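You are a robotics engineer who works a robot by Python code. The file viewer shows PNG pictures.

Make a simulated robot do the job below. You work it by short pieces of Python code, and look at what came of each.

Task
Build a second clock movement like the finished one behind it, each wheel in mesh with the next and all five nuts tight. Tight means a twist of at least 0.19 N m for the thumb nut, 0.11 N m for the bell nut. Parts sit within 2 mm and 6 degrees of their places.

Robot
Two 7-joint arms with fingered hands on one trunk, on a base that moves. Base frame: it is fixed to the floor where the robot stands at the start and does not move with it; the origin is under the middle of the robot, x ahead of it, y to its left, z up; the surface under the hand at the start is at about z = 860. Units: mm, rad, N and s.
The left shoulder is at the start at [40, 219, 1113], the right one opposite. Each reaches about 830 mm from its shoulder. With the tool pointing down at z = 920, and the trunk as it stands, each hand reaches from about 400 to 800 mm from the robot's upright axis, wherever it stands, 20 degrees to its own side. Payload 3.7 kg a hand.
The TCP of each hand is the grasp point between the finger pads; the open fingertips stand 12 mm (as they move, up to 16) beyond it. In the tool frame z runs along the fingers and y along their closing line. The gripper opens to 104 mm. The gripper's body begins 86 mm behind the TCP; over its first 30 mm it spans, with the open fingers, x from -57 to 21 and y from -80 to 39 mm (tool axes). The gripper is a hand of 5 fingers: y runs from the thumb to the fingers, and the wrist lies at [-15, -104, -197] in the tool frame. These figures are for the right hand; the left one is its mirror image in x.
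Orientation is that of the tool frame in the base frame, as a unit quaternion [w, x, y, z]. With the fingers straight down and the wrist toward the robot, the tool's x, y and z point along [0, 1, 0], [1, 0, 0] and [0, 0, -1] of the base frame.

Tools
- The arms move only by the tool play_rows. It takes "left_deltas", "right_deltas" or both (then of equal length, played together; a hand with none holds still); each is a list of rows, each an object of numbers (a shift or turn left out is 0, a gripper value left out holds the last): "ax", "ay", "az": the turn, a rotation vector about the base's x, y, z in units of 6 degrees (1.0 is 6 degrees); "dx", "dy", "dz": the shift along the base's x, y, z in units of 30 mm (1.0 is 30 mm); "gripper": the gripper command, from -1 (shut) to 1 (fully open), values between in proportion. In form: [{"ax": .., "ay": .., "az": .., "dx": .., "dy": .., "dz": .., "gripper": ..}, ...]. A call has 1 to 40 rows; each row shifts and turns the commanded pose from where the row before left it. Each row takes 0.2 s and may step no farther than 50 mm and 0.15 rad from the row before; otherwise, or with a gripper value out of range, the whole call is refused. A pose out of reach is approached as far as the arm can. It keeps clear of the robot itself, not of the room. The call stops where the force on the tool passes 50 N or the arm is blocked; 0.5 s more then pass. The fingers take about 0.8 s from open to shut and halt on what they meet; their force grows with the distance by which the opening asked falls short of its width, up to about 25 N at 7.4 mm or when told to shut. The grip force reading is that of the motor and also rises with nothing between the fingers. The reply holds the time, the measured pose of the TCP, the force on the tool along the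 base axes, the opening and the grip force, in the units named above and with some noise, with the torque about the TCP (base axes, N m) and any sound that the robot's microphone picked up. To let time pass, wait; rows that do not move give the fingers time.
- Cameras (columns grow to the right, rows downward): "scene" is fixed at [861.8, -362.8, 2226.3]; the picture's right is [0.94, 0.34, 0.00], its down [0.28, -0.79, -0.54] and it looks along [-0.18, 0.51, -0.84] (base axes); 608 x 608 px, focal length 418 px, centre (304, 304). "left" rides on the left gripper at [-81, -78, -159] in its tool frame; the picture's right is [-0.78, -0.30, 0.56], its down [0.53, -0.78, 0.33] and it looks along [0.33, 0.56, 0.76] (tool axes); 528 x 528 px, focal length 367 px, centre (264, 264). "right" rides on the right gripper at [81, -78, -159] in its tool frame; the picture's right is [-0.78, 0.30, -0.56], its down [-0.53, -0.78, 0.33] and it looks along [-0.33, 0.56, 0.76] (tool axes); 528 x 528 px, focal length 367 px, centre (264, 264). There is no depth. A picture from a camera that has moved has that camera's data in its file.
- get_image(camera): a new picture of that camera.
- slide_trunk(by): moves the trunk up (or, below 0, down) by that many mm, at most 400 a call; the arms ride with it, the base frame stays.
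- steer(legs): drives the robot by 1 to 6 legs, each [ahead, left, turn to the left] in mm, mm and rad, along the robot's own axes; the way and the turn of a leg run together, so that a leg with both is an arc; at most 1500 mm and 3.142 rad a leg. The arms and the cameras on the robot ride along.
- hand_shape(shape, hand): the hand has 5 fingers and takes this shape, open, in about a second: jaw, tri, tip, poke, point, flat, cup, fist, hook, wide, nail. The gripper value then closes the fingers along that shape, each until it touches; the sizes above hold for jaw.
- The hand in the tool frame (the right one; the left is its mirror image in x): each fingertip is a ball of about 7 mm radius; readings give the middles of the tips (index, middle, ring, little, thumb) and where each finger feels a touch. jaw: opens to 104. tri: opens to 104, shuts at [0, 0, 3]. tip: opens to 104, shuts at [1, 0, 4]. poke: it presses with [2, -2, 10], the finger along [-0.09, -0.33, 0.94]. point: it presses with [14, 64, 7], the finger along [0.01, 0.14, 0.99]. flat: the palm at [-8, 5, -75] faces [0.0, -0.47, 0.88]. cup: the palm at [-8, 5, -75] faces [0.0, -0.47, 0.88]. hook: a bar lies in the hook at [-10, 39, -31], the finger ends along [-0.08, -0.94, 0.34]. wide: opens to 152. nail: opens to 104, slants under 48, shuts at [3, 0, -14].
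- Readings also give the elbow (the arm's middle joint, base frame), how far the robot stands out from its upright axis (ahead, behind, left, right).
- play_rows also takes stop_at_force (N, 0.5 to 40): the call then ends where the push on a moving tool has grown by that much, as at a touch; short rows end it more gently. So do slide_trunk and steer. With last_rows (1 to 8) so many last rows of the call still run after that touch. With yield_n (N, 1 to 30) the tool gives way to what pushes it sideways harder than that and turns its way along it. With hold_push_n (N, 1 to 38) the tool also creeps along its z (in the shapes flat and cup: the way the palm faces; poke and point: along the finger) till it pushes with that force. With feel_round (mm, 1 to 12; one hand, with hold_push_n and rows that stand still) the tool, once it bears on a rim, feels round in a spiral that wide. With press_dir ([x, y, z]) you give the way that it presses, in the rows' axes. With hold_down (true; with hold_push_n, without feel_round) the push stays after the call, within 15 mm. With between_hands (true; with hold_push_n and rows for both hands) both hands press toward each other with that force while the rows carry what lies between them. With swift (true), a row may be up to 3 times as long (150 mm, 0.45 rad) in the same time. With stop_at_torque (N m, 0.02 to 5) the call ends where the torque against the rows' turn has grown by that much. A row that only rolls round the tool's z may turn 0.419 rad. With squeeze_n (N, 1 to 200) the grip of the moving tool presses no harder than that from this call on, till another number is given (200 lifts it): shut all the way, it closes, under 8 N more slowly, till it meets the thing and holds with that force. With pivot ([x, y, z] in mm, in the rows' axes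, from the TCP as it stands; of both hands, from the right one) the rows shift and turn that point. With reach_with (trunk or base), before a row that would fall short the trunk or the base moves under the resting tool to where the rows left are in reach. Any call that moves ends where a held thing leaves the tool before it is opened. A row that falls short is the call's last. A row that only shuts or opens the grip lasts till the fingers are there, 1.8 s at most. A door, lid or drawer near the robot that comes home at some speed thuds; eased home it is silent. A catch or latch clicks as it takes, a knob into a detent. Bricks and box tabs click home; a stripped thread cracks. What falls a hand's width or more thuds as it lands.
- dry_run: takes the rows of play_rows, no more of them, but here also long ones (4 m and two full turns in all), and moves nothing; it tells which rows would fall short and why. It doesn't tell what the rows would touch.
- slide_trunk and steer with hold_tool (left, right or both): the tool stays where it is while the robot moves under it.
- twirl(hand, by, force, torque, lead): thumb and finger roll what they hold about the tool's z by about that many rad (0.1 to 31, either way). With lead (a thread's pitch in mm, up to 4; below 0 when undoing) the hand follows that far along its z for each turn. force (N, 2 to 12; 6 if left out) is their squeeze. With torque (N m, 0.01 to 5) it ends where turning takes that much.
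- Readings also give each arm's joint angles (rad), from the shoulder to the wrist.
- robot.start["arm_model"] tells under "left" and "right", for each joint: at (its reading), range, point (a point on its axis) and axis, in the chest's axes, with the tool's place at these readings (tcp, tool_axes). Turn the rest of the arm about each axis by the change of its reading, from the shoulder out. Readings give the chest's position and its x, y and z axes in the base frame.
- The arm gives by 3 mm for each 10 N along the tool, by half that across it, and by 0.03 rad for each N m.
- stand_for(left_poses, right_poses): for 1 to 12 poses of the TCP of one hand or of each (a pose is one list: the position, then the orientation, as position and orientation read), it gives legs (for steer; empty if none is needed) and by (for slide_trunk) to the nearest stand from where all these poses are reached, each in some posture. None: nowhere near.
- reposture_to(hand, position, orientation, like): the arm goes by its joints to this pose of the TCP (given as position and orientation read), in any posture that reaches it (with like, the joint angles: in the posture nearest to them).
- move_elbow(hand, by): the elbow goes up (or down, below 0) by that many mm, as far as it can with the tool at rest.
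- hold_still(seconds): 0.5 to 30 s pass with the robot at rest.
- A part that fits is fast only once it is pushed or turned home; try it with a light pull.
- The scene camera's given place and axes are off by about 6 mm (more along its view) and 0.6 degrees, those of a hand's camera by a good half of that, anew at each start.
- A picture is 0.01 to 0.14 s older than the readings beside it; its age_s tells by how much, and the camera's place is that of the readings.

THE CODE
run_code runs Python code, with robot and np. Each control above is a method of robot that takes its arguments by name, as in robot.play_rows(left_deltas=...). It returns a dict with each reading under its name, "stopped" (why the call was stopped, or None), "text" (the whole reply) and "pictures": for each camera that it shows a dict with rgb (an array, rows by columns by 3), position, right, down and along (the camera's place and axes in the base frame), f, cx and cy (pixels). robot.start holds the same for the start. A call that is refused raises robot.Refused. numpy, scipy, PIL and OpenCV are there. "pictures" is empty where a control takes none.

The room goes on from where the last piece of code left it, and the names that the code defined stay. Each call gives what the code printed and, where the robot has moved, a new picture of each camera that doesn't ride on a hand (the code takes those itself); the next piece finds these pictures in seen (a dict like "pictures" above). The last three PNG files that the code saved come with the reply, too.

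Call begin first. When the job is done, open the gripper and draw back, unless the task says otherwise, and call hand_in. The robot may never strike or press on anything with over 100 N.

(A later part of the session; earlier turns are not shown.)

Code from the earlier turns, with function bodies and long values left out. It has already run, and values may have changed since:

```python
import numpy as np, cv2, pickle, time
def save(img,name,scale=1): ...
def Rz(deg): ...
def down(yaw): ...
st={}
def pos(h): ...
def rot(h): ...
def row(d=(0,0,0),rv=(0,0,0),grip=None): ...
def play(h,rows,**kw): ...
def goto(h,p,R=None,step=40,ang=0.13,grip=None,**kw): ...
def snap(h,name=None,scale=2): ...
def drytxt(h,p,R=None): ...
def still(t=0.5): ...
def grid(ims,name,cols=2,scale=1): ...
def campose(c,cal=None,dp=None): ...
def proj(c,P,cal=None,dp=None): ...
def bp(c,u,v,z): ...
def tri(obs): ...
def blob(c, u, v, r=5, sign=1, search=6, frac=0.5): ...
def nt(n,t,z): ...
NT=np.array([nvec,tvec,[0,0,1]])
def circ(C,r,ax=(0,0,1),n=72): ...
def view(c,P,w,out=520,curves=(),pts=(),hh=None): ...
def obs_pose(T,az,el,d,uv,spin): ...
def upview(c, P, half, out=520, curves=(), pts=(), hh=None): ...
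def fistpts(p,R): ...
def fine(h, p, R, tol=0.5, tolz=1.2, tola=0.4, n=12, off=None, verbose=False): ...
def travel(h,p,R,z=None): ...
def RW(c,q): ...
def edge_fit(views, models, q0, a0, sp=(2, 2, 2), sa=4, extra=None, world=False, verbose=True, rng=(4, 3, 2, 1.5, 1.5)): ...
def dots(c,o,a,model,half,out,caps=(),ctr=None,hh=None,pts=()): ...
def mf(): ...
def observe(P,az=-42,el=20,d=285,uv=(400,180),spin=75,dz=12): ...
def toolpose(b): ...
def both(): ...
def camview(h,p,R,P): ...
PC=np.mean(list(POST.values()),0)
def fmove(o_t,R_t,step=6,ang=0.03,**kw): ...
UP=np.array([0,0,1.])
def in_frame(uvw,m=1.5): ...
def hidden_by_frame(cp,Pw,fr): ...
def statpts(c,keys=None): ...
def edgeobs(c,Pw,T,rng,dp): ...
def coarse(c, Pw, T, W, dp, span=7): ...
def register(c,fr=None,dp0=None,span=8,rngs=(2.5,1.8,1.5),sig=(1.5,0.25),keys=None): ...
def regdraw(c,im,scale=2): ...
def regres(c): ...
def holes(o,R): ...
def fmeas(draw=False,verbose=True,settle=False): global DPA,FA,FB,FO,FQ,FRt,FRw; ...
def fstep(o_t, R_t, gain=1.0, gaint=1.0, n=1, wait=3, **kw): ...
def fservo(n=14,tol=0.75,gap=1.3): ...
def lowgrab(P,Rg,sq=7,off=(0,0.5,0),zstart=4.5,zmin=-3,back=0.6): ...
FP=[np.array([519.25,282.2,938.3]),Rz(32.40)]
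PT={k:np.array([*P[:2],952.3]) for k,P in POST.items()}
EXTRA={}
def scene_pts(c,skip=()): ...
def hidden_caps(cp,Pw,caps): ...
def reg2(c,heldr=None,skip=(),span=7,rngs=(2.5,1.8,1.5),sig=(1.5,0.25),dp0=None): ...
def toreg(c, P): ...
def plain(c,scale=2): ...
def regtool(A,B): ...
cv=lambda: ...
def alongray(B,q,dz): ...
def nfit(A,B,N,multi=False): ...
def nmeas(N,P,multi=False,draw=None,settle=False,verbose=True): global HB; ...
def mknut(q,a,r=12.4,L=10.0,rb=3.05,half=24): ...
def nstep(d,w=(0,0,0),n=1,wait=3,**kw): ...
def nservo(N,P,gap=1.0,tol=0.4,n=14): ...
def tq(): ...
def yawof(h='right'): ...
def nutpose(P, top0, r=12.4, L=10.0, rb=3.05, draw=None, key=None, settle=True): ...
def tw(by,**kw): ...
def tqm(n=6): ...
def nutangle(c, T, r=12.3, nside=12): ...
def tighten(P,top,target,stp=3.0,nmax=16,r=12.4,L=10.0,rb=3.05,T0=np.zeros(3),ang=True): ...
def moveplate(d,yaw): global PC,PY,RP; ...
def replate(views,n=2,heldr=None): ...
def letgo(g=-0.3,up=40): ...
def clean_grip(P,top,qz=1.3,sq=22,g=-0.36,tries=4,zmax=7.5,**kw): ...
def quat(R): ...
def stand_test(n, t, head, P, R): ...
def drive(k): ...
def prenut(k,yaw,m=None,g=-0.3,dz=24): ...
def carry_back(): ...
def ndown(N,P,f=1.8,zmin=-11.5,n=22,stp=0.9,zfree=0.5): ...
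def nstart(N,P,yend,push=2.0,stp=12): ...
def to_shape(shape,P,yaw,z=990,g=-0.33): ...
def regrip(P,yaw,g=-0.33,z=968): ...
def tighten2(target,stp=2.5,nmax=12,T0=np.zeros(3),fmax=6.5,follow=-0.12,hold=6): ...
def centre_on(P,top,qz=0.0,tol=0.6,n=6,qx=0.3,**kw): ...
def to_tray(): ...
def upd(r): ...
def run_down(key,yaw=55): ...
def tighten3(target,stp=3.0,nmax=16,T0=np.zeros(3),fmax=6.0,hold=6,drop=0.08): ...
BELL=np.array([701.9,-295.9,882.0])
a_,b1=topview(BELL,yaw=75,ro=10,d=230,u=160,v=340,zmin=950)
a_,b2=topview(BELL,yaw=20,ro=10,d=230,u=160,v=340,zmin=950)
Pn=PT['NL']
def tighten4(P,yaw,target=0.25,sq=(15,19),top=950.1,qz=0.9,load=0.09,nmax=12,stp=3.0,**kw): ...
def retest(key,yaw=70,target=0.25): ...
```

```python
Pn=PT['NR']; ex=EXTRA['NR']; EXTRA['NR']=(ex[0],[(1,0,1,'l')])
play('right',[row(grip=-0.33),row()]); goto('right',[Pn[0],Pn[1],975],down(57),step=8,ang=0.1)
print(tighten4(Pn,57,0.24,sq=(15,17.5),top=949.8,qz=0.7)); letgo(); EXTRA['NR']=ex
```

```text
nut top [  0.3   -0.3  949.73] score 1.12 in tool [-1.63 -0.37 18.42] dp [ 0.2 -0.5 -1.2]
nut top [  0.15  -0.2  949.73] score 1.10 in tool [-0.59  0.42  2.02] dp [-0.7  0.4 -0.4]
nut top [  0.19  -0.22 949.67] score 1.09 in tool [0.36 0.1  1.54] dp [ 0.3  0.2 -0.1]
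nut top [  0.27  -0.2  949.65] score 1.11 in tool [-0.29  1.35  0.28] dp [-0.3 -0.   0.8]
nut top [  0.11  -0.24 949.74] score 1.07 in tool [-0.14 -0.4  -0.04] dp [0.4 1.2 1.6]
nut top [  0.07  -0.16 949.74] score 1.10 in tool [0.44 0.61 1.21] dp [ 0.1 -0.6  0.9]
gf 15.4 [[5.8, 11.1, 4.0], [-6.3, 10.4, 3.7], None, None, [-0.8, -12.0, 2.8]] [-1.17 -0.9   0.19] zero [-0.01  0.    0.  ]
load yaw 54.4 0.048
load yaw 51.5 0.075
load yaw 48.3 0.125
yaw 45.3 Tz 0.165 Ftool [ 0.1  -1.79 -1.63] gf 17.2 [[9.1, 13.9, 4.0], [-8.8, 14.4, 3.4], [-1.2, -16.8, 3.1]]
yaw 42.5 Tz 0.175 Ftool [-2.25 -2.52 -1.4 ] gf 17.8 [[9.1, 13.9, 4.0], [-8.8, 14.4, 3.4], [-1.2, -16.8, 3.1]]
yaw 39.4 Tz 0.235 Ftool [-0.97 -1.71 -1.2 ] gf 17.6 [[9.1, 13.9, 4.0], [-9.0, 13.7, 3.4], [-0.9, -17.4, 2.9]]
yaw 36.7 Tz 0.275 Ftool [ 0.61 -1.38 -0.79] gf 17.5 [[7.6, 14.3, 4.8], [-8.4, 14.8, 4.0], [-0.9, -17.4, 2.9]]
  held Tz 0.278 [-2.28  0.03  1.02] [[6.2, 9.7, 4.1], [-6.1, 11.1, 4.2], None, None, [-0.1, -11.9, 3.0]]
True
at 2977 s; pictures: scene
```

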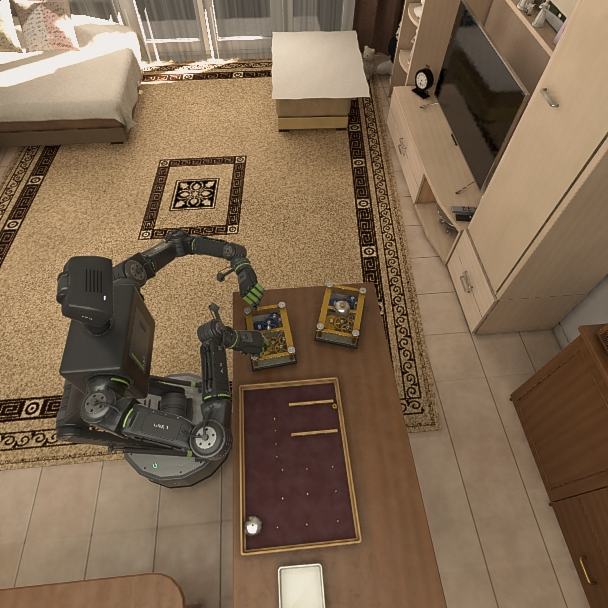

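```python
goto('right',pos('right')*[1,1,0]+[0,0,1040],step=15); goto('right',nt(554,-278,1040),down(50),step=30,ang=0.1)
MB=np.array([735,453,962.])
for az,el,d,uv,spin in [(0,3,340,(395,200),75),(-10,3,330,(395,200),75),(10,3,340,(395,200),75),(0,3,330,(400,260),120),(0,4,320,(400,264),150)]:
    p,R,C=obs_pose(MB,az,el,d,uv,spin); fp=fistpts(p,R)
    obs=np.array([[661,538,950],[684,352,950],[735,453,980],[*PT['FL'][:2],953],[*PT['NL'][:2],953],[*PC[:2],972]])
    print(az,el,d,spin,(NT@p).round(),(NT@C).round(),'minz %.0f'%fp[:,2].min(),[round(np.linalg.norm(fp-o_,axis=1).min()) for o_ in obs],drytxt('left',p,R)[:50])
```

```text
0 3 340 75 [ 742.  242. 1012.] [550. 243. 980.] minz 967 [115, 182, 160, 116, 131, 192] every row is in reach
-10 3 330 75 [ 777.  254. 1011.] [588. 289. 979.] minz 966 [92, 192, 151, 143, 185, 226] every row is in reach
10 3 340 75 [ 719.  219. 1012.] [530. 188. 980.] minz 967 [132, 165, 160, 88, 74, 158] every row is in reach
0 3 330 120 [ 726.  162. 1044.] [559. 239. 979.] minz 979 [134, 127, 153, 71, 109, 103] every row is in reach
0 4 320 150 [ 719.  123. 1035.] [568. 235. 984.] minz 978 [145, 99, 147, 41, 83, 64] every row is in reach
at 2980 s; pictures: scene
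```

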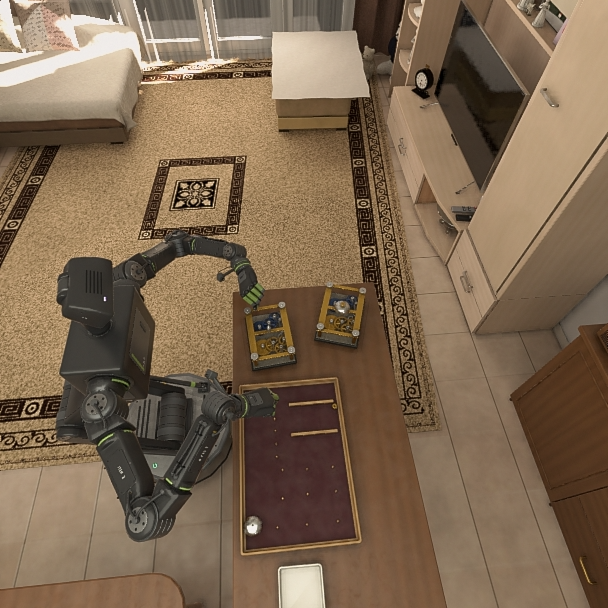

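```python
p,R,C=obs_pose(MB,0,3,320,(395,200),75)
goto('left',pos('left')+[0,0,50],step=20); goto('left',p+[0,0,55],R,step=25,ang=0.08); goto('left',p,R,step=15); A_,B_=both(); mbell=A_
save(upview(A_,MB,40,1200,hh=30),'a.png'); save(plain(A_),'b.png')
```

```text
at 2986 s; pictures: scene, a.png, b.png
```

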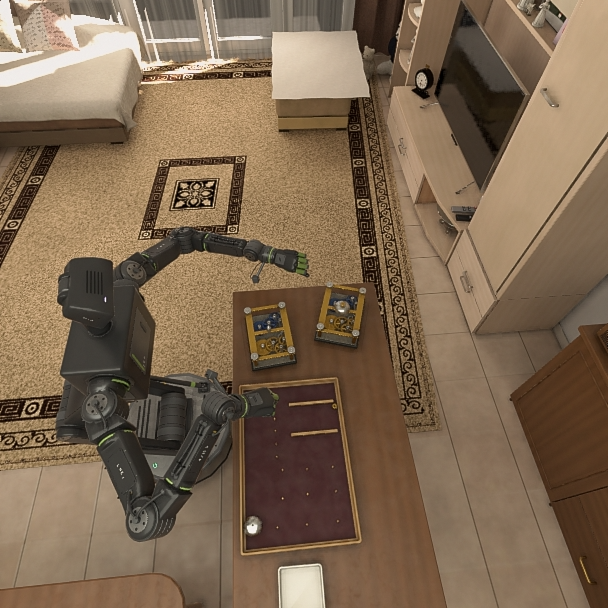

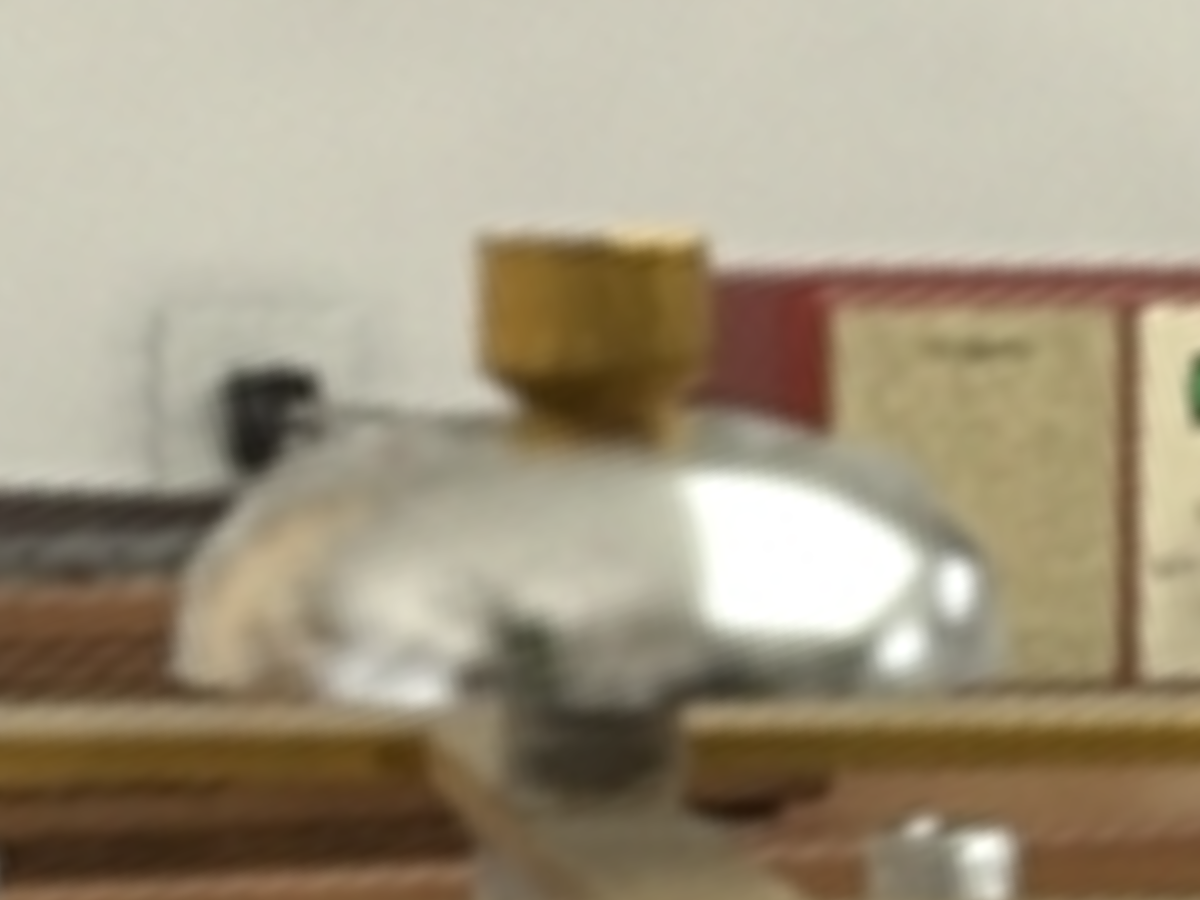

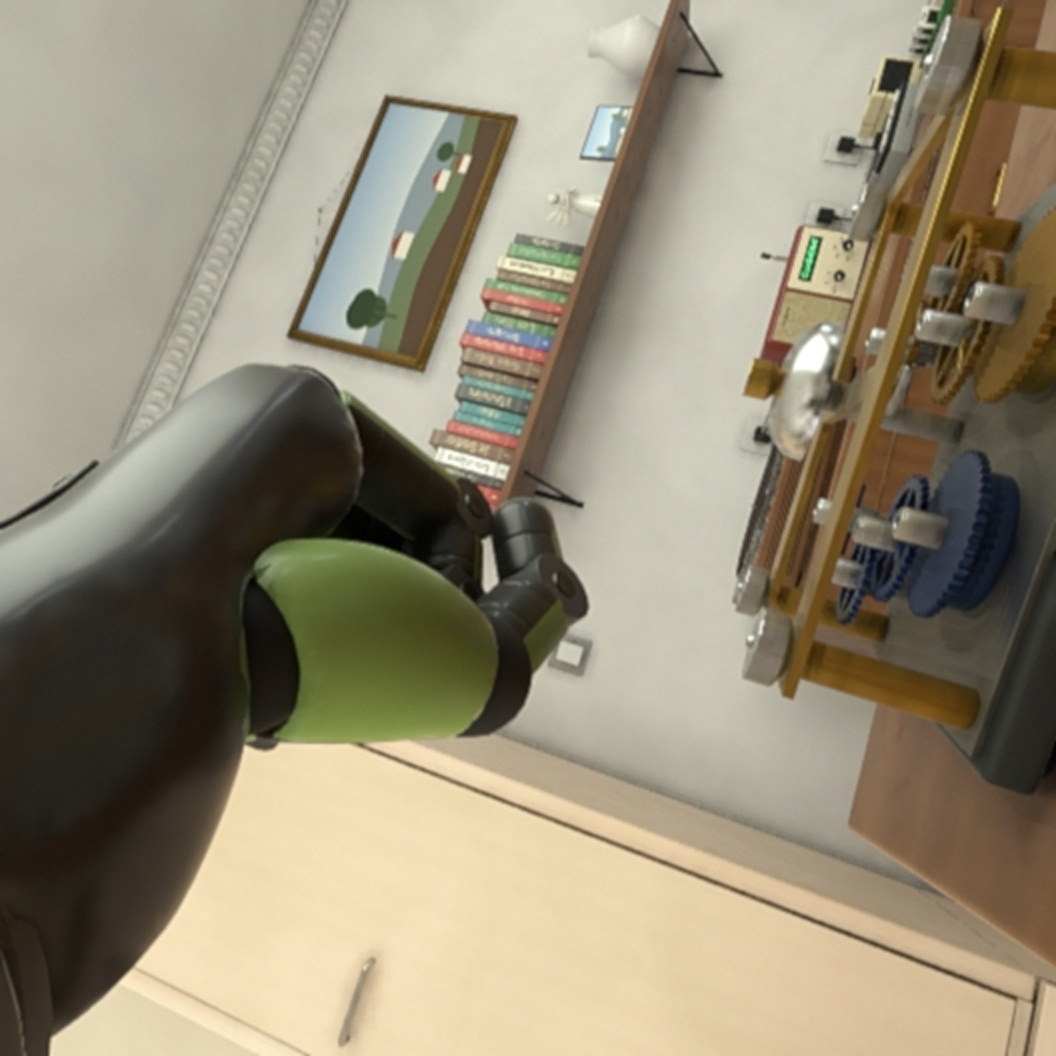

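```python
goto('left',pos('left')+[0,0,55],step=20)
SP=np.array([FP[0][0],FP[0][1],972.3])
p,R,C=obs_pose(SP+[0,0,0],-45,9,300,(400,180),75); goto('left',p+[0,0,35],R,step=25,ang=0.08); observe(SP,az=-45,el=9,d=300,dz=0,spin=75)
travel('right',SP+[0,0,50],down(80),z=1035); A1,B1=both()
goto('right',SP+[0,0,50],down(35),ang=0.1); A2,B2=both()
for c in(A1,B1,A2,B2): print(reg2(c),regres(c))
mST=[(2.35,0.6,11,'lw'),(6.15,12,33,'lt')]
q,a=edge_fit([A1,B1,B2],[mST]*3,SP,[0,0,1],world=True,sa=0.1,sp=(2,2,2)); print(q,q-SP)
grid([dots(c,q,a,mST,22,460,[],q-[0,0,12],None,[q]) for c in(A1,B1,B2)],'a.png',3)
```

```text
goto off [ 2.2  2.2 -2. ] 0.6755365507735498
goto off [ 0.67 -2.44  1.63] 0.5440634416323827
observer [ 630.  181. 1032.] minz 992 posts 92 axis 114 every row is in reach
goto off [ 0.31 -2.76 -2.1 ] 0.433257577805741
goto off [-0.09  2.94  1.8 ] 0.21402374028700089
[-0.99 -0.08  0.11 -0.06 -0.08  0.02] {'fr': [-0.05, 0.41], 'FR': [-0.61, -0.27], 'NR': [-0.26, 0.21], 'FL': [0.22, -0.14], 'NL': [0.02, -0.19], 'sFR': [0.22, 0.25], 'sFL': [0.51, 0.03]}
[ 0.11 -0.57  0.28 -0.13  0.03  0.18] {'fr': [0.18, 0.13], 'FR': [-0.04, -0.32], 'FL': [-0.19, 0.1], 'NL': [-0.06, -0.06], 'sFL': [0.65, -0.12]}
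[-0.99 -0.17  0.05 -0.05 -0.07  0.02] {'fr': [-0.06, 0.43], 'FR': [-0.66, -0.14], 'NR': [-0.25, 0.27], 'FL': [0.3, -0.17], 'NL': [-0.03, -0.21], 'sFR': [0.27, 0.31], 'sFL': [0.52, 0.05]}
[-0.71 -0.72  0.82  0.1  -0.02  0.16] {'fr': [0.12, 0.21], 'NR': [-0.1, -0.35], 'FL': [-0.19, -0.12], 'NL': [-0.11, -0.15]}
top [519.2  280.86 973.6 ] lean deg [-0.02 -0.01]
[519.2  280.86 973.6 ] [0.02 0.29 1.3 ]
at 2998 s; pictures: scene, a.png
```

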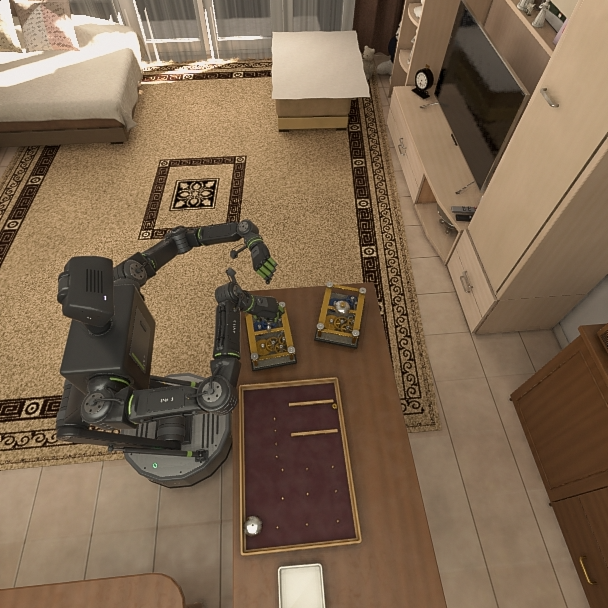

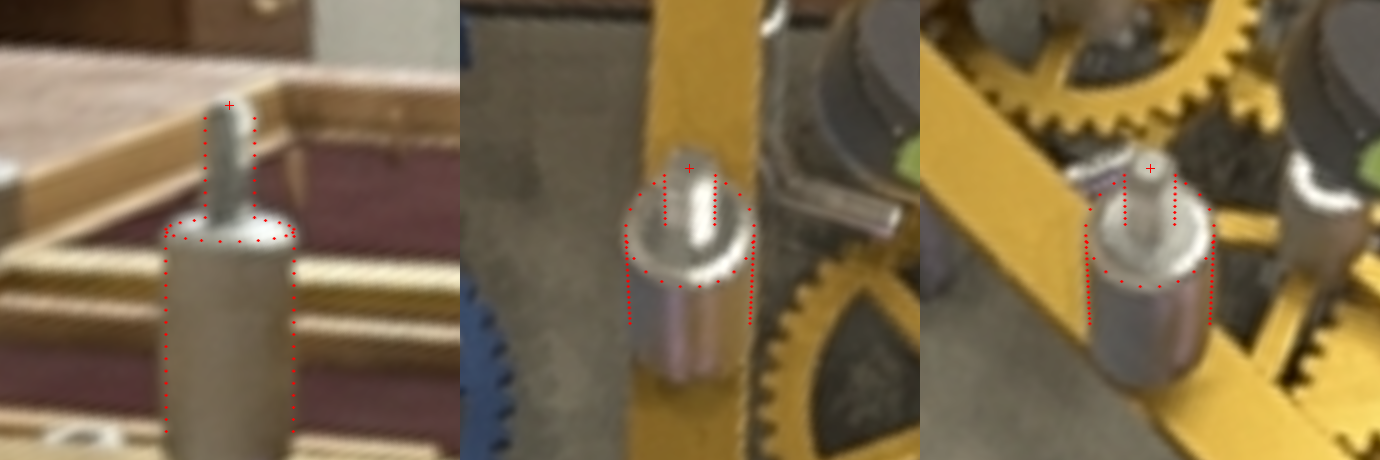

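```python
SP=np.array([519.2,280.86,974.0])
to_tray()
h1=blob(b1,*proj(b1,BELL),r=4.2,sign=-1,search=6); h2=blob(b2,*proj(b2,BELL),r=4.2,sign=-1,search=6); P,res=tri([(b1,*h1),(b2,*h2)]); print(P,res,NT@P)
BELL=bp(b2,*h2,881.7)/2+bp(b1,*h1,881.7)/2; print(BELL)
Rg=down(102); print(drytxt('right',BELL+[0,0,-4],Rg)[:100])
travel('right',BELL+[0,0,70],Rg,z=1000); play('right',[row(grip=0.27),row()]); goto('right',BELL+[0,0,22],Rg,step=8); fine('right',BELL+[0,0,22],Rg,tol=0.8); still()
c=snap('right'); h=blob(c,*proj(c,BELL),r=4.6,sign=-1,search=6); Q=bp(c,*h,881.7); print(Q,Q-BELL,st['right_fingertips'],st['right_elbow'])
ft=np.array(st['right_fingertips'])[[0,1,4]]; land=[pos('right')*[1,1,0]+rot('right')@f*[1,1,0]+[0,0,873] for f in ft]
save(upview(c,Q-[0,0,8],60,900,curves=[circ(Q-[0,0,17],27.5,UP)]+[circ(l,7.5,UP) for l in land],pts=[Q]),'a.png')
```

```text
[[0.5258432882850027, -226.7333877786093, 0.0], [0.0, 0.0, 0.5199310885968813]] None [201.0, -200.2, 0.951] [  97.56 -266.39    0.  ]
[ 700.75 -295.93  887.8 ] [[-1.2, 0.7], [0.2, -1.3]] [ 510.03 -564.35  887.8 ]
[ 702.   -294.93  881.7 ]
every row is in reach
goto off [-1.4   2.63 -0.7 ] 0.2383834993092661
goto off [ 3.4  -0.37 -2.8 ] 0.2912744816338223
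goto off [ 0.2  -2.47  2.7 ] 0.4900851566813145
[ 701.03 -294.71  881.7 ] [-0.97  0.22  0.  ] [[9.2, 40.0, 4.3], [-8.9, 39.8, 4.4], [-24.3, -6.9, -54.8], [-36.8, -7.2, -61.6], [-0.2, -40.9, 2.4]] [532.0, -588.9, 1104.8]
at 3016 s; pictures: scene, a.png
```

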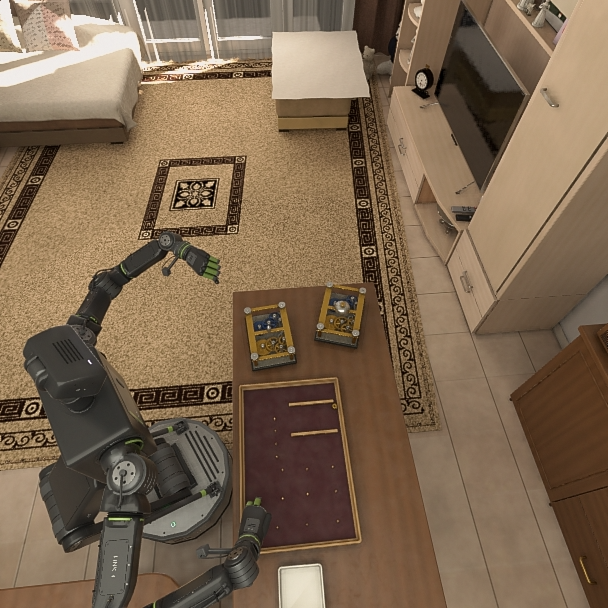

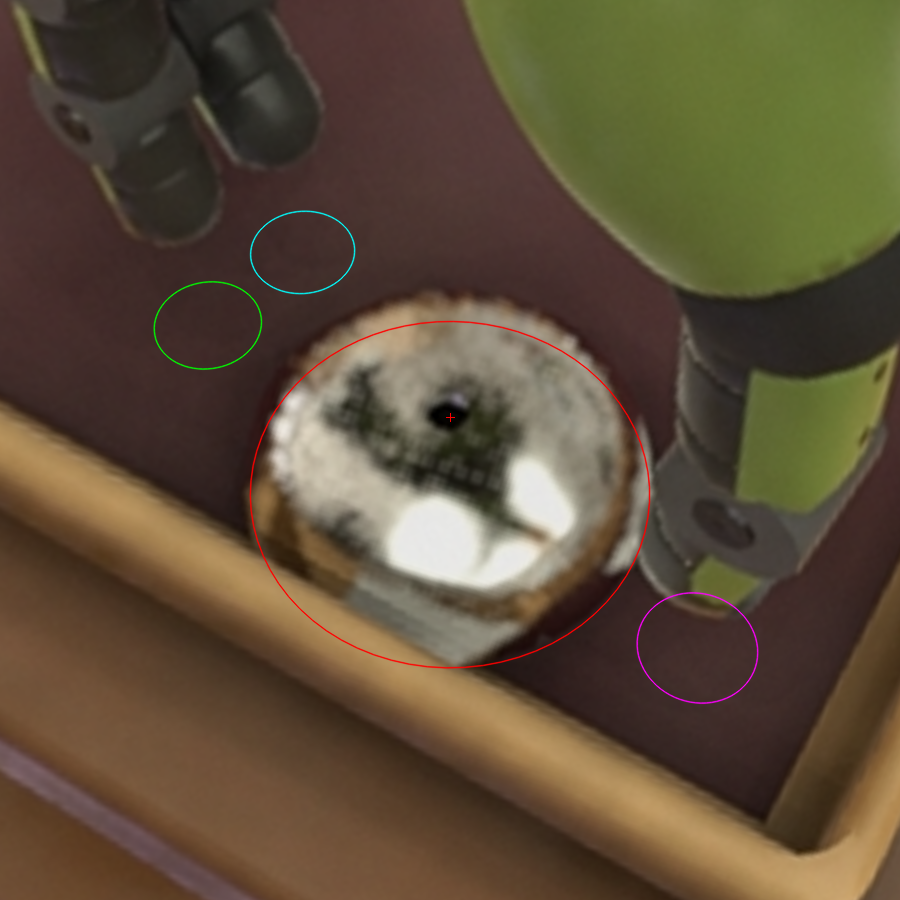

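```python
Pg=np.array([701.3,-294.8,876.5])
c=lowgrab(Pg,Rg,sq=5,zstart=3.0,back=0.0,off=(0,0,0)); c2=snap('right')
def bellhole(c,q0):
    c['rp'],c['rR']=toolpose(c); h=blob(c,*proj(c,RW(c,q0)),r=5,sign=-1,search=6); o,d=c['rR'].T@(campose(c)[0]-c['rp']),c['rR'].T@(bp(c,*h,800.)-campose(c)[0]); return h,o+d*(q0[2]-o[2])/d[2]
qb=np.array([0,0,-5.0]); h,qb=bellhole(c2,qb); print(h,qb)
play('right',[row([0,0,1])]*7+[row()]*3,stop_at_force=6)
for i in range(5):
    upd(robot.hold_still(seconds=1.5)); c3=snap('right'); print(bellhole(c3,qb),mf(),st['right_touch'],st['right_finger_gap'],st['right_finger_force'])
grid([view(c,Pg,100,460),view(c2,Pg,100,460),view(c3,pos('right'),100,460)],'a.png',3)
```

```text
[1.2 0.6 2.1] [ 0.28  0.41 -0.13] [True, True, False, False, True]
[ 0.9 -1.5  2.7] [ 0.17 -0.23 -0.19] [True, True, False, False, True]
[-1.  -0.1  2.5] [ 0.17 -0.26 -0.23] [True, True, False, False, True]
[-1.1 -0.8  1.4] [ 0.08 -0.29 -0.18] [True, True, False, False, True]
[1.8 0.8 0.9] [ 0.27 -0.09 -0.48] [True, True, False, False, True]
[0.1 0.1 0. ] [0.71 0.13 1.01] [False, True, False, False, False]
gap 46.4 gf 5.1 [[10.1, 26.0, 7.7], [-7.4, 22.2, 4.3], None, None, [1.8, -29.6, 5.1]] [[9.1, 28.1, 4.1], [-8.9, 27.8, 2.5], [-24.2, -7.2, -59.8], [-36.6, -8.3, -64.6], [0.4, -33.9, 2.8]] [-0.2  0.   0. ] [0.41 0.46 2.23]
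[270.9  330.14] [-0.16 -1.64 -5.  ]
(array([269.77, 338.19]), array([-0.99, -5.81, -5.  ])) [0.68 0.53 2.47] [[7.7, 17.5, 7.2], [-5.6, 23.2, 10.2], None, None, [0.4, -26.1, 7.3]] 37.9 5.2
(array([269.69, 338.25]), array([-0.96, -5.86, -5.  ])) [0.72 0.82 2.3 ] [[8.4, 17.4, 7.4], [-4.7, 22.4, 10.8], None, None, [0.7, -25.9, 7.2]] 37.9 5.2
(array([269.76, 338.27]), array([-1.  , -5.85, -5.  ])) [0.58 0.9  2.63] [[7.5, 17.7, 7.4], [-5.4, 23.3, 11.2], None, None, [1.1, -25.9, 6.8]] 37.9 5.3
(array([269.67, 338.24]), array([-0.94, -5.87, -5.  ])) [0.69 0.62 2.64] [[8.0, 18.0, 7.2], [-4.3, 23.1, 11.6], None, None, [0.7, -25.7, 6.4]] 37.9 5.2
(array([269.6, 338.3]), array([-0.92, -5.91, -5.  ])) [0.77 0.62 2.5 ] [[8.1, 17.5, 7.2], [-4.5, 24.1, 11.1], None, None, [1.2, -26.5, 6.9]] 37.9 4.9
at 3038 s; pictures: scene, a.png
```

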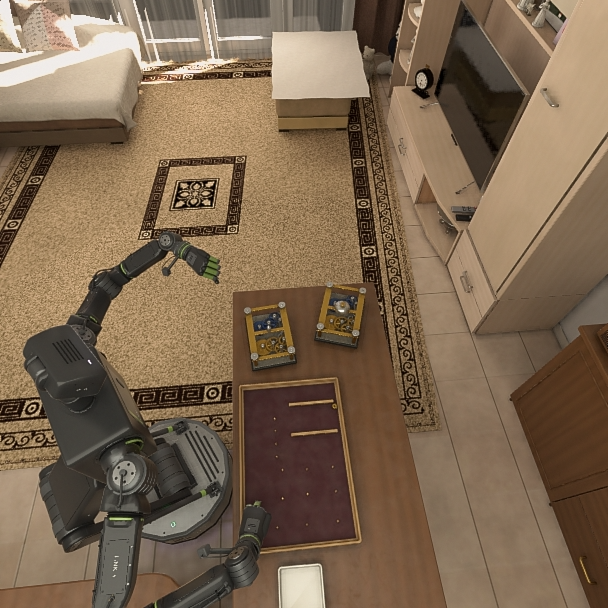

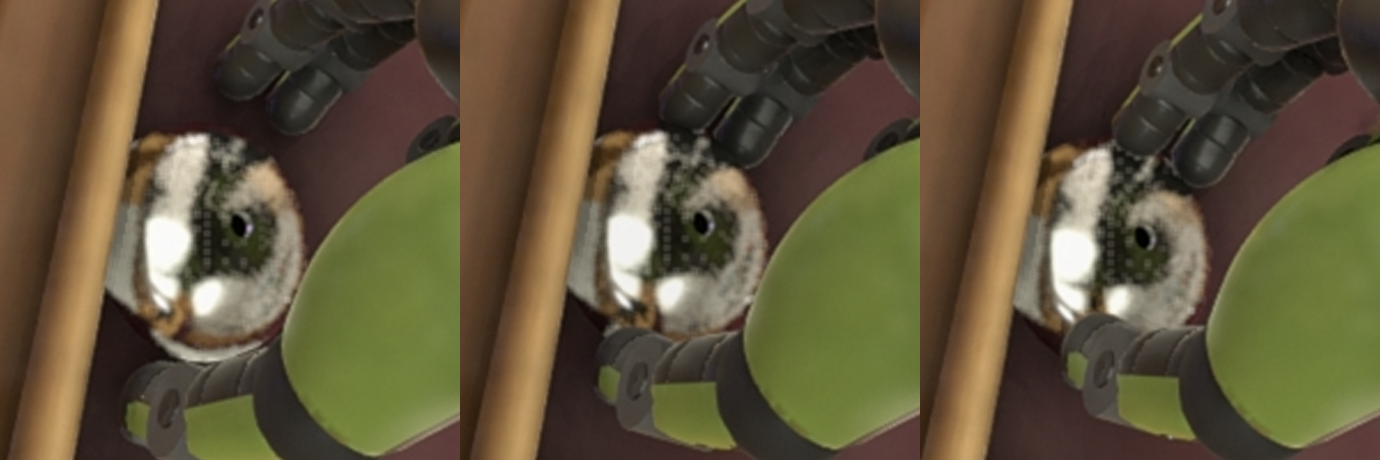

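```python
play('right',[row(grip=0.3),row()]); play('right',[row([0,0,5])]*4,stop_at_force=4); goto('right',Pg+[0,0,75],Rg,step=10)
upd(robot.hand_shape(shape='nail',hand='right')); ims=[]
for w in (80,70,62,56,48,30):
    play('right',[row(grip=-1+2*w/104),row(),row()],squeeze_n=200); c=snap('right'); ft=st['right_fingertips']; print(w,st['right_finger_gap'],ft); ims.append(view(c,pos('right')+[0,0,5],110,440))
grid(ims,'a.png',3)
```

```text
goto off [2.  1.1 2.4] 0.06001761656291637
80 83.8 [[0.4, 21.4, 7.1], [-9.8, -4.4, -49.0], [-24.9, -7.6, -57.8], [-36.5, -8.1, -63.3], [1.0, -21.7, 3.0]]
70 71.1 [[0.6, 41.0, 3.0], [-8.6, -3.5, -46.9], [-25.3, -7.5, -56.5], [-35.4, -7.5, -62.0], [-0.6, -41.6, 1.3]]
62 23.1 [[2.4, 19.6, -3.4], [-9.4, -3.9, -52.1], [-25.2, -6.6, -60.0], [-35.8, -7.3, -65.1], [1.5, -20.7, -4.6]]
56 54.7 [[0.2, 33.7, -7.7], [-8.8, -4.9, -46.5], [-24.9, -7.4, -56.4], [-35.5, -8.0, -62.1], [0.1, -36.2, -9.2]]
48 48.8 [[0.1, 31.1, -13.9], [-8.8, -4.9, -46.5], [-24.9, -7.4, -56.4], [-35.5, -8.0, -62.1], [1.1, -30.5, -14.6]]
30 30.7 [[2.4, 21.5, -13.9], [-8.8, -4.9, -46.5], [-25.3, -6.9, -55.2], [-36.8, -7.2, -61.0], [2.0, -23.6, -15.3]]
at 3054 s; pictures: scene, a.png
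```

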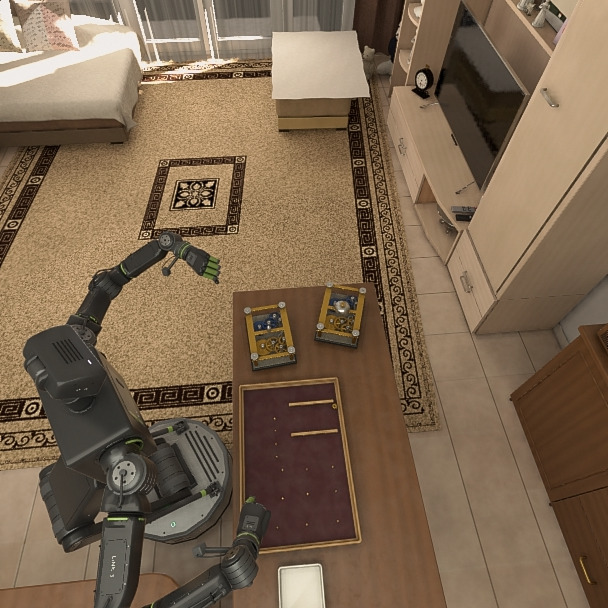

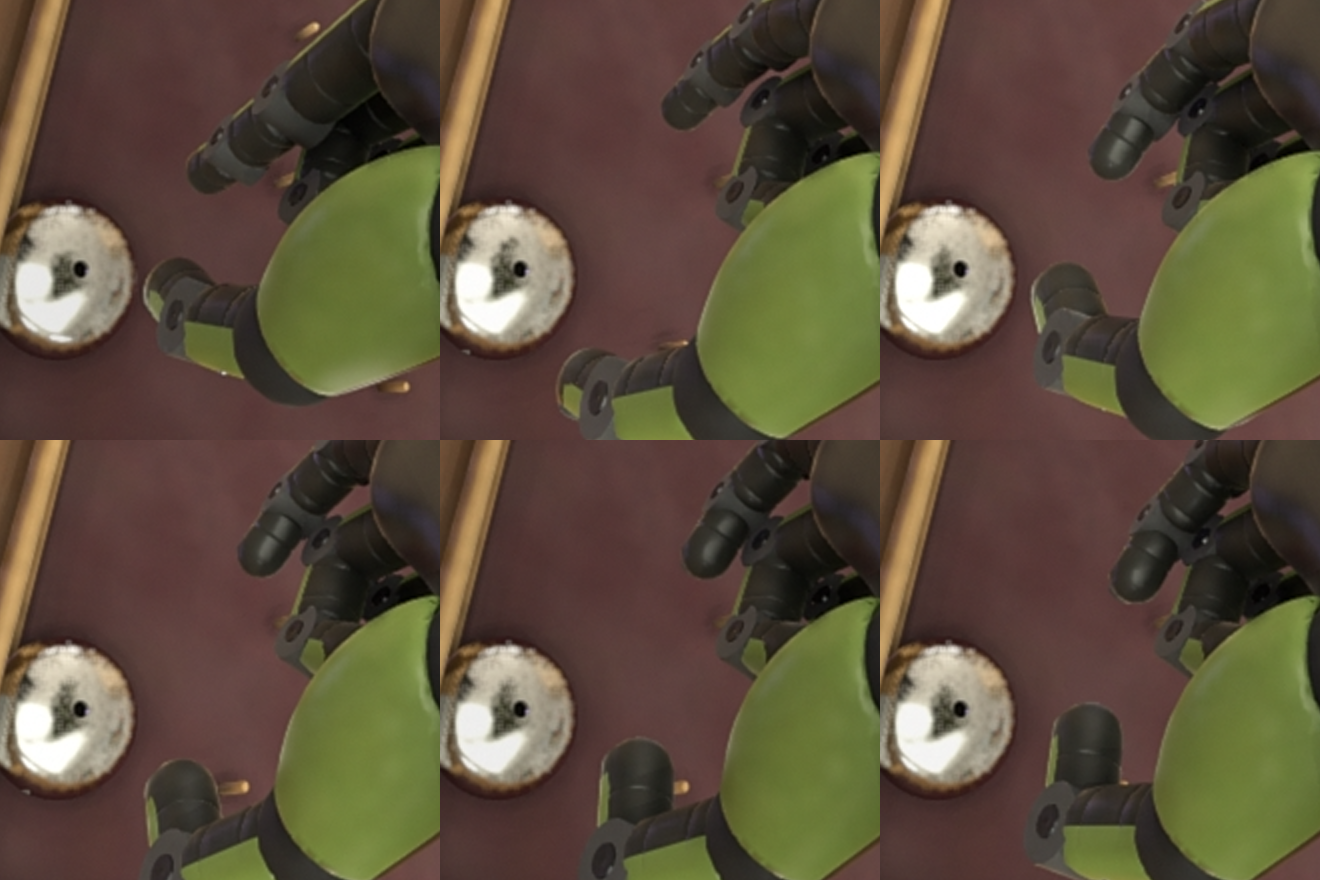

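```python
Tp=nt(600,-200,1000); travel('right',Tp,down(60),z=1000)
for az in (-30,-20,-10):
    p,R,C=obs_pose(Tp,az,0,270,(400,180),75); print(az,(NT@p).round(),fistpts(p,R)[:,2].min(),drytxt('left',p,R)[:60])
print(NT@pos('left'))
```

```text
goto off [ 1.79 -2.71 -2.2 ] 0.5127149239111471
-30 [ 614.  -66. 1040.] 992.8314098801881 every row is in reach
-20 [ 591.  -66. 1040.] 992.8314098801881 every row is in reach
-10 [ 568.  -70. 1040.] 992.8314098801881 every row is in reach
[ 450.83  178.16 1075.5 ]
at 3058 s; pictures: scene
```

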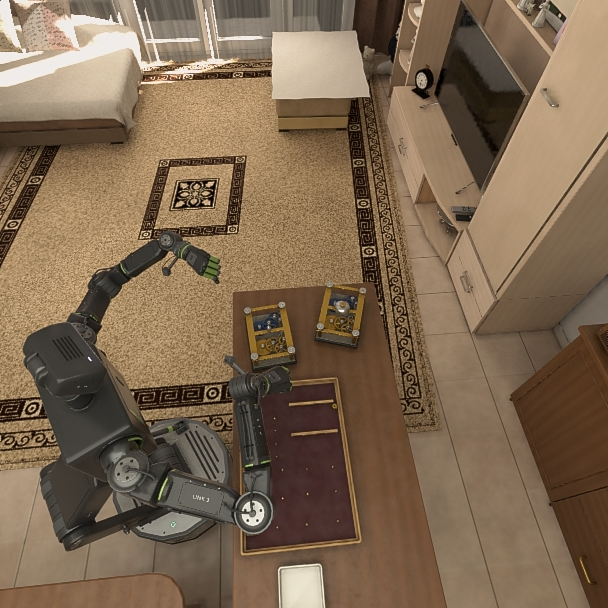

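```python
Tp=nt(600,-200,1030); goto('right',Tp,down(60),step=15)
p,R,C=obs_pose(Tp+[0,0,4],-30,0,280,(400,180),75); goto('left',p+[0,0,10],R,step=25,ang=0.08); goto('left',p,R)
ims=[]
for w in (76,66,60,55,48,40):
    play('right',[row(grip=-1+2*w/104)]+[row()]*8); A_,B_=both(); ft=st['right_fingertips']; print(w,st['right_finger_gap'],ft[0],ft[4])
    ims.append(upview(A_,RW(A_,[0,0,-8]),56,700,hh=28,pts=[RW(A_,ft[0]),RW(A_,ft[4]),RW(A_,[0,0,0]),RW(A_,[0,27.5,0]),RW(A_,[0,-27.5,0])]))
grid(ims,'a.png',2)
```

```text
goto off [-3.21  1.49 -1.2 ] 0.16301535936395922
goto off [ 5.24  0.76 -1.15] 0.4661478643840818
76 75.5 [-0.2, 45.2, 4.4] [0.0, -46.3, 3.0]
66 69.1 [1.6, 26.7, 0.5] [0.9, -27.4, 2.3]
60 60.4 [-0.4, 37.4, -5.3] [-0.8, -37.1, -6.5]
55 55.2 [-0.3, 34.0, -7.5] [0.1, -35.5, -9.8]
48 48.1 [0.6, 31.8, -13.9] [1.0, -31.2, -13.8]
40 40.7 [1.2, 26.9, -13.5] [0.6, -28.0, -15.3]
at 3081 s; pictures: scene, a.png
```

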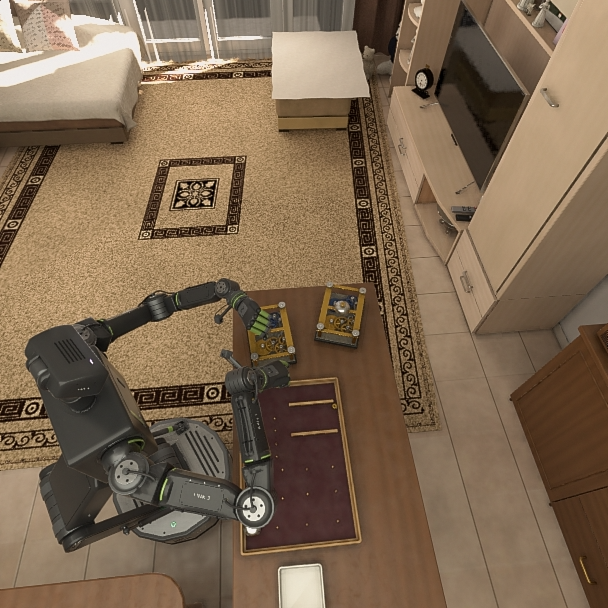

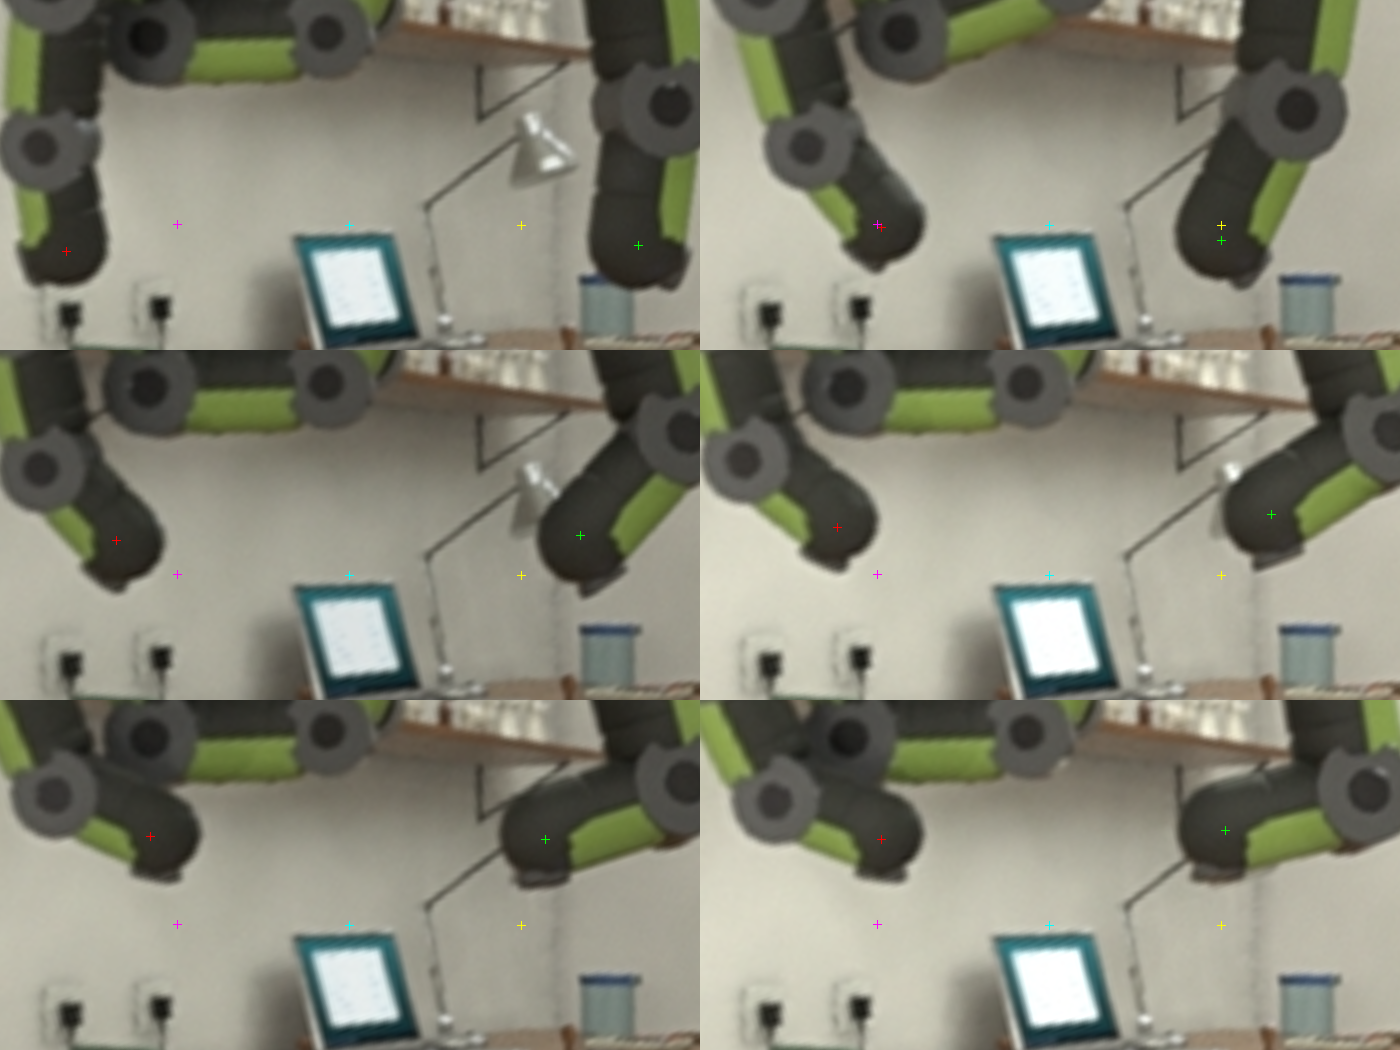

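```python
goto('left',pos('left')+[0,0,30],step=20); p,R,C=obs_pose(SP,-45+30,9,300,(400,180),75); goto('left',nt(450,178,1078),Rz(29)@obs_pose(SP,-45,9,300,(400,180),75)[1],step=25,ang=0.08)
upd(robot.hand_shape(shape='tri',hand='right')); Rg=down(102)
travel('right',Pg+[0,0,70],Rg,z=1000); play('right',[row(grip=0.2)]+[row()]*5); print(st['right_fingertips'])
goto('right',Pg+[0,0,27],Rg,step=8); fine('right',Pg+[0,0,27],Rg,tol=0.8); still()
c=snap('right'); h=blob(c,*proj(c,BELL),r=4.6,sign=-1,search=8); Q=bp(c,*h,881.7); print(Q,st['right_fingertips'])
ft=np.array(st['right_fingertips'])[[0,1,4]]; land=[pos('right')*[1,1,0]+rot('right')@f*[1,1,0]+[0,0,873] for f in ft]
save(upview(c,Q-[0,0,8],60,700,curves=[circ(Q-[0,0,17],27.5,UP)]+[circ(l,7.5,UP) for l in land],pts=[Q]),'a.png')
```

```text
goto off [-3.21 -0.4   2.8 ] 0.5551337343508095
goto off [ 0.5 -1.1 -3.3] 0.3878849428185783
goto off [-0.9  2.1  4.4] 0.5069117680814869
[[7.9, 36.7, 4.0], [-9.2, 38.4, 4.0], [-24.8, -6.6, -55.2], [-35.9, -7.7, -62.4], [-0.1, -39.7, 3.0]]
[ 701.14 -295.63  881.7 ] [[7.9, 36.7, 4.0], [-9.2, 38.4, 4.0], [-24.8, -6.6, -55.2], [-35.9, -7.7, -62.4], [-0.1, -39.7, 3.0]]
at 3096 s; pictures: scene, a.png
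```

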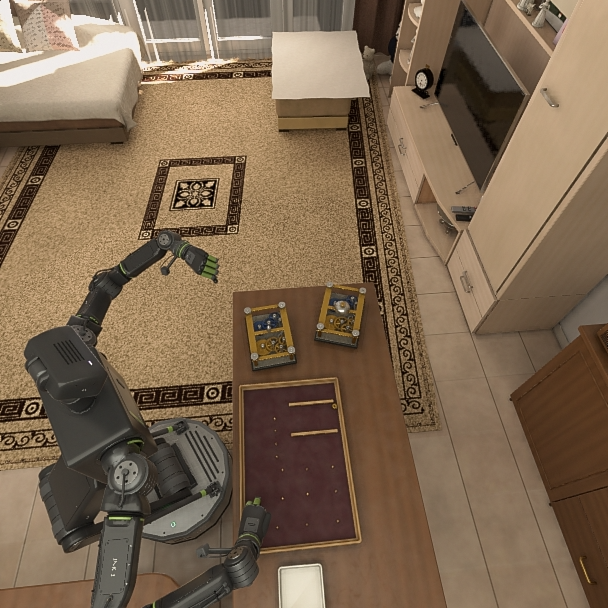

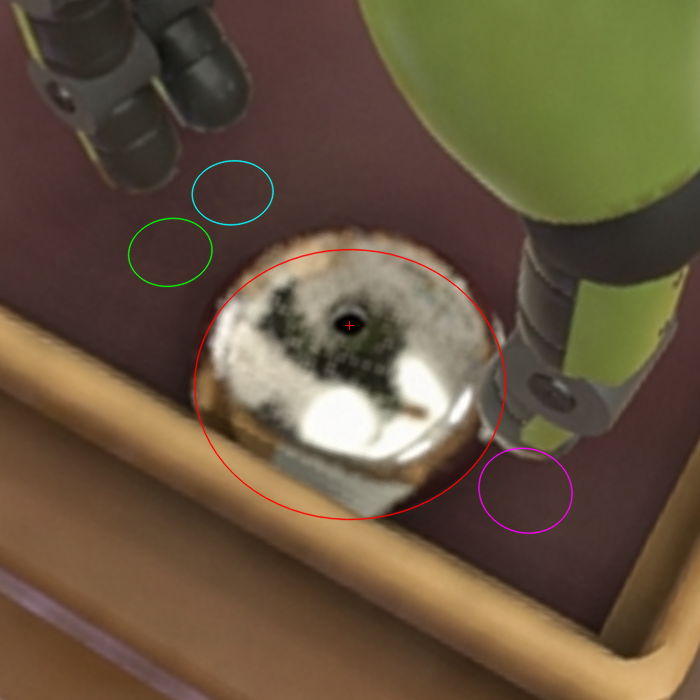

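```python
Pg=np.array([701.2,-295.3,876.5]); pg=Pg-Rg@np.array([0,-0.5,0])
r=goto('right',pg+[0,0,4],Rg,step=5,stop_at_force=3); assert not r['stopped']; fine('right',pg+[0,0,3],Rg,tol=0.7); still(); Fz=mf()
def pressto(f,n=12,stp=0.8):
    for i in range(n):
        play('right',[row([0,0,-stp]),row(),row(),row()]); F=mf()-Fz
        if F[2]>f: break
    print('pressed',pos('right')-pg,F,st['right_touch'],[st['right_fingertips'][j] for j in(0,1,4)])
pressto(6)
play('right',[row(grip=-1)]+[row()]*6,squeeze_n=9); print('closed',mf()-Fz,st['right_finger_gap'],st['right_finger_force'],st['right_touch'],[st['right_fingertips'][j] for j in(0,1,4)])
if (mf()-Fz)[2]<11: pressto(11,n=4)
c2=snap('right'); h0,_=bellhole(c2,np.array([0,0,-7.]))
for i in range(12):
    play('right',[row([0,0,1.0]),row(),row(),row()]); c3=snap('right'); h,_=bellhole(c3,np.array([0,0,-6.])); print('z %.1f'%(pos('right')-pg)[2],h-h0,mf()-Fz,st['right_finger_gap'],st['right_finger_force'],st['right_touch'])
    if st['right_finger_gap']<41: break
grid([view(c2,Pg,100,460),view(c3,Pg,100,460)],'a.png',2)
```

```text
pressed [-1.1   0.41 -0.6 ] [-0.02 -0.19  9.21] [[13.1, 41.0, 11.4], [-11.3, 37.3, 12.2], None, None, [3.0, -43.1, 11.3]] [[8.6, 38.2, 3.6], [-7.9, 38.1, 3.5], [-0.5, -39.1, 2.5]]
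closed [0.12 0.75 9.5 ] 46.8 9.0 [[9.1, 28.3, 9.5], [-9.5, 24.6, 7.6], None, None, [1.8, -30.9, 7.7]] [[8.3, 29.2, 3.3], [-8.7, 28.4, 2.6], [-0.3, -32.5, 3.0]]
pressed [-0.7   0.51 -0.6 ] [ 0.3   0.33 11.8 ] [[11.3, 26.9, 8.8], [-8.4, 24.1, 6.7], None, None, [1.8, -31.4, 6.7]] [[8.5, 28.7, 3.8], [-7.7, 28.0, 3.9], [-0.3, -32.5, 3.0]]
z -0.6 [0.23 0.05] [1.67 0.7  9.61] 45.1 8.7 [[10.0, 27.3, 7.9], [-8.3, 24.3, 5.5], None, None, [1.3, -28.8, 7.0]]
z -0.5 [ 0.08 -0.22] [0.94 1.21 6.65] 45.1 9.1 [[10.9, 25.5, 8.4], [-7.7, 23.9, 6.4], None, None, [2.2, -28.7, 6.9]]
z -0.4 [ 0.17 -0.99] [0.46 2.34 6.56] 45.2 9.6 [[8.2, 26.3, 7.0], [-8.1, 25.1, 5.4], None, None, [1.5, -28.5, 5.9]]
z -0.3 [ 0.16 -1.09] [0.56 2.   4.15] 45.1 9.1 [[8.0, 24.6, 6.1], [-8.0, 24.9, 5.4], None, None, [1.1, -27.2, 5.3]]
z 1.6 [ 0.89 -0.64] [1.65 1.88 2.43] 44.5 8.9 [[7.4, 23.9, 5.1], [-8.9, 23.1, 4.6], None, None, [0.8, -26.9, 4.8]]
z 1.8 [ 1.1  -0.01] [2.42 1.38 2.51] 44.1 9.1 [[6.9, 24.5, 4.7], [-7.9, 23.8, 5.3], None, None, [0.7, -27.3, 6.0]]
z 1.7 [-1.06 -0.  ] [1.29 1.26 2.14] 44.9 5.0 [[7.0, 23.9, 5.9], [-6.4, 24.0, 5.9], None, None, [1.3, -26.1, 6.7]]
z 4.5 [-3.41  2.39] [1.61 0.53 2.3 ] 42.6 4.4 [[7.0, 23.3, 8.5], [-5.5, 23.9, 9.1], None, None, [-0.2, -27.3, 6.0]]
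z 4.4 [5.41 5.19] [2.17 0.37 2.11] 41.1 4.8 [[6.9, 21.5, 7.7], [-5.3, 24.8, 10.4], None, None, [1.2, -25.8, 7.4]]
z 4.6 [5.07 4.79] [2.01 0.23 2.8 ] 40.7 4.9 [[6.7, 21.8, 7.9], [-4.1, 23.2, 11.3], None, None, [0.5, -25.6, 6.8]]
at 3121 s; pictures: scene, a.png
```

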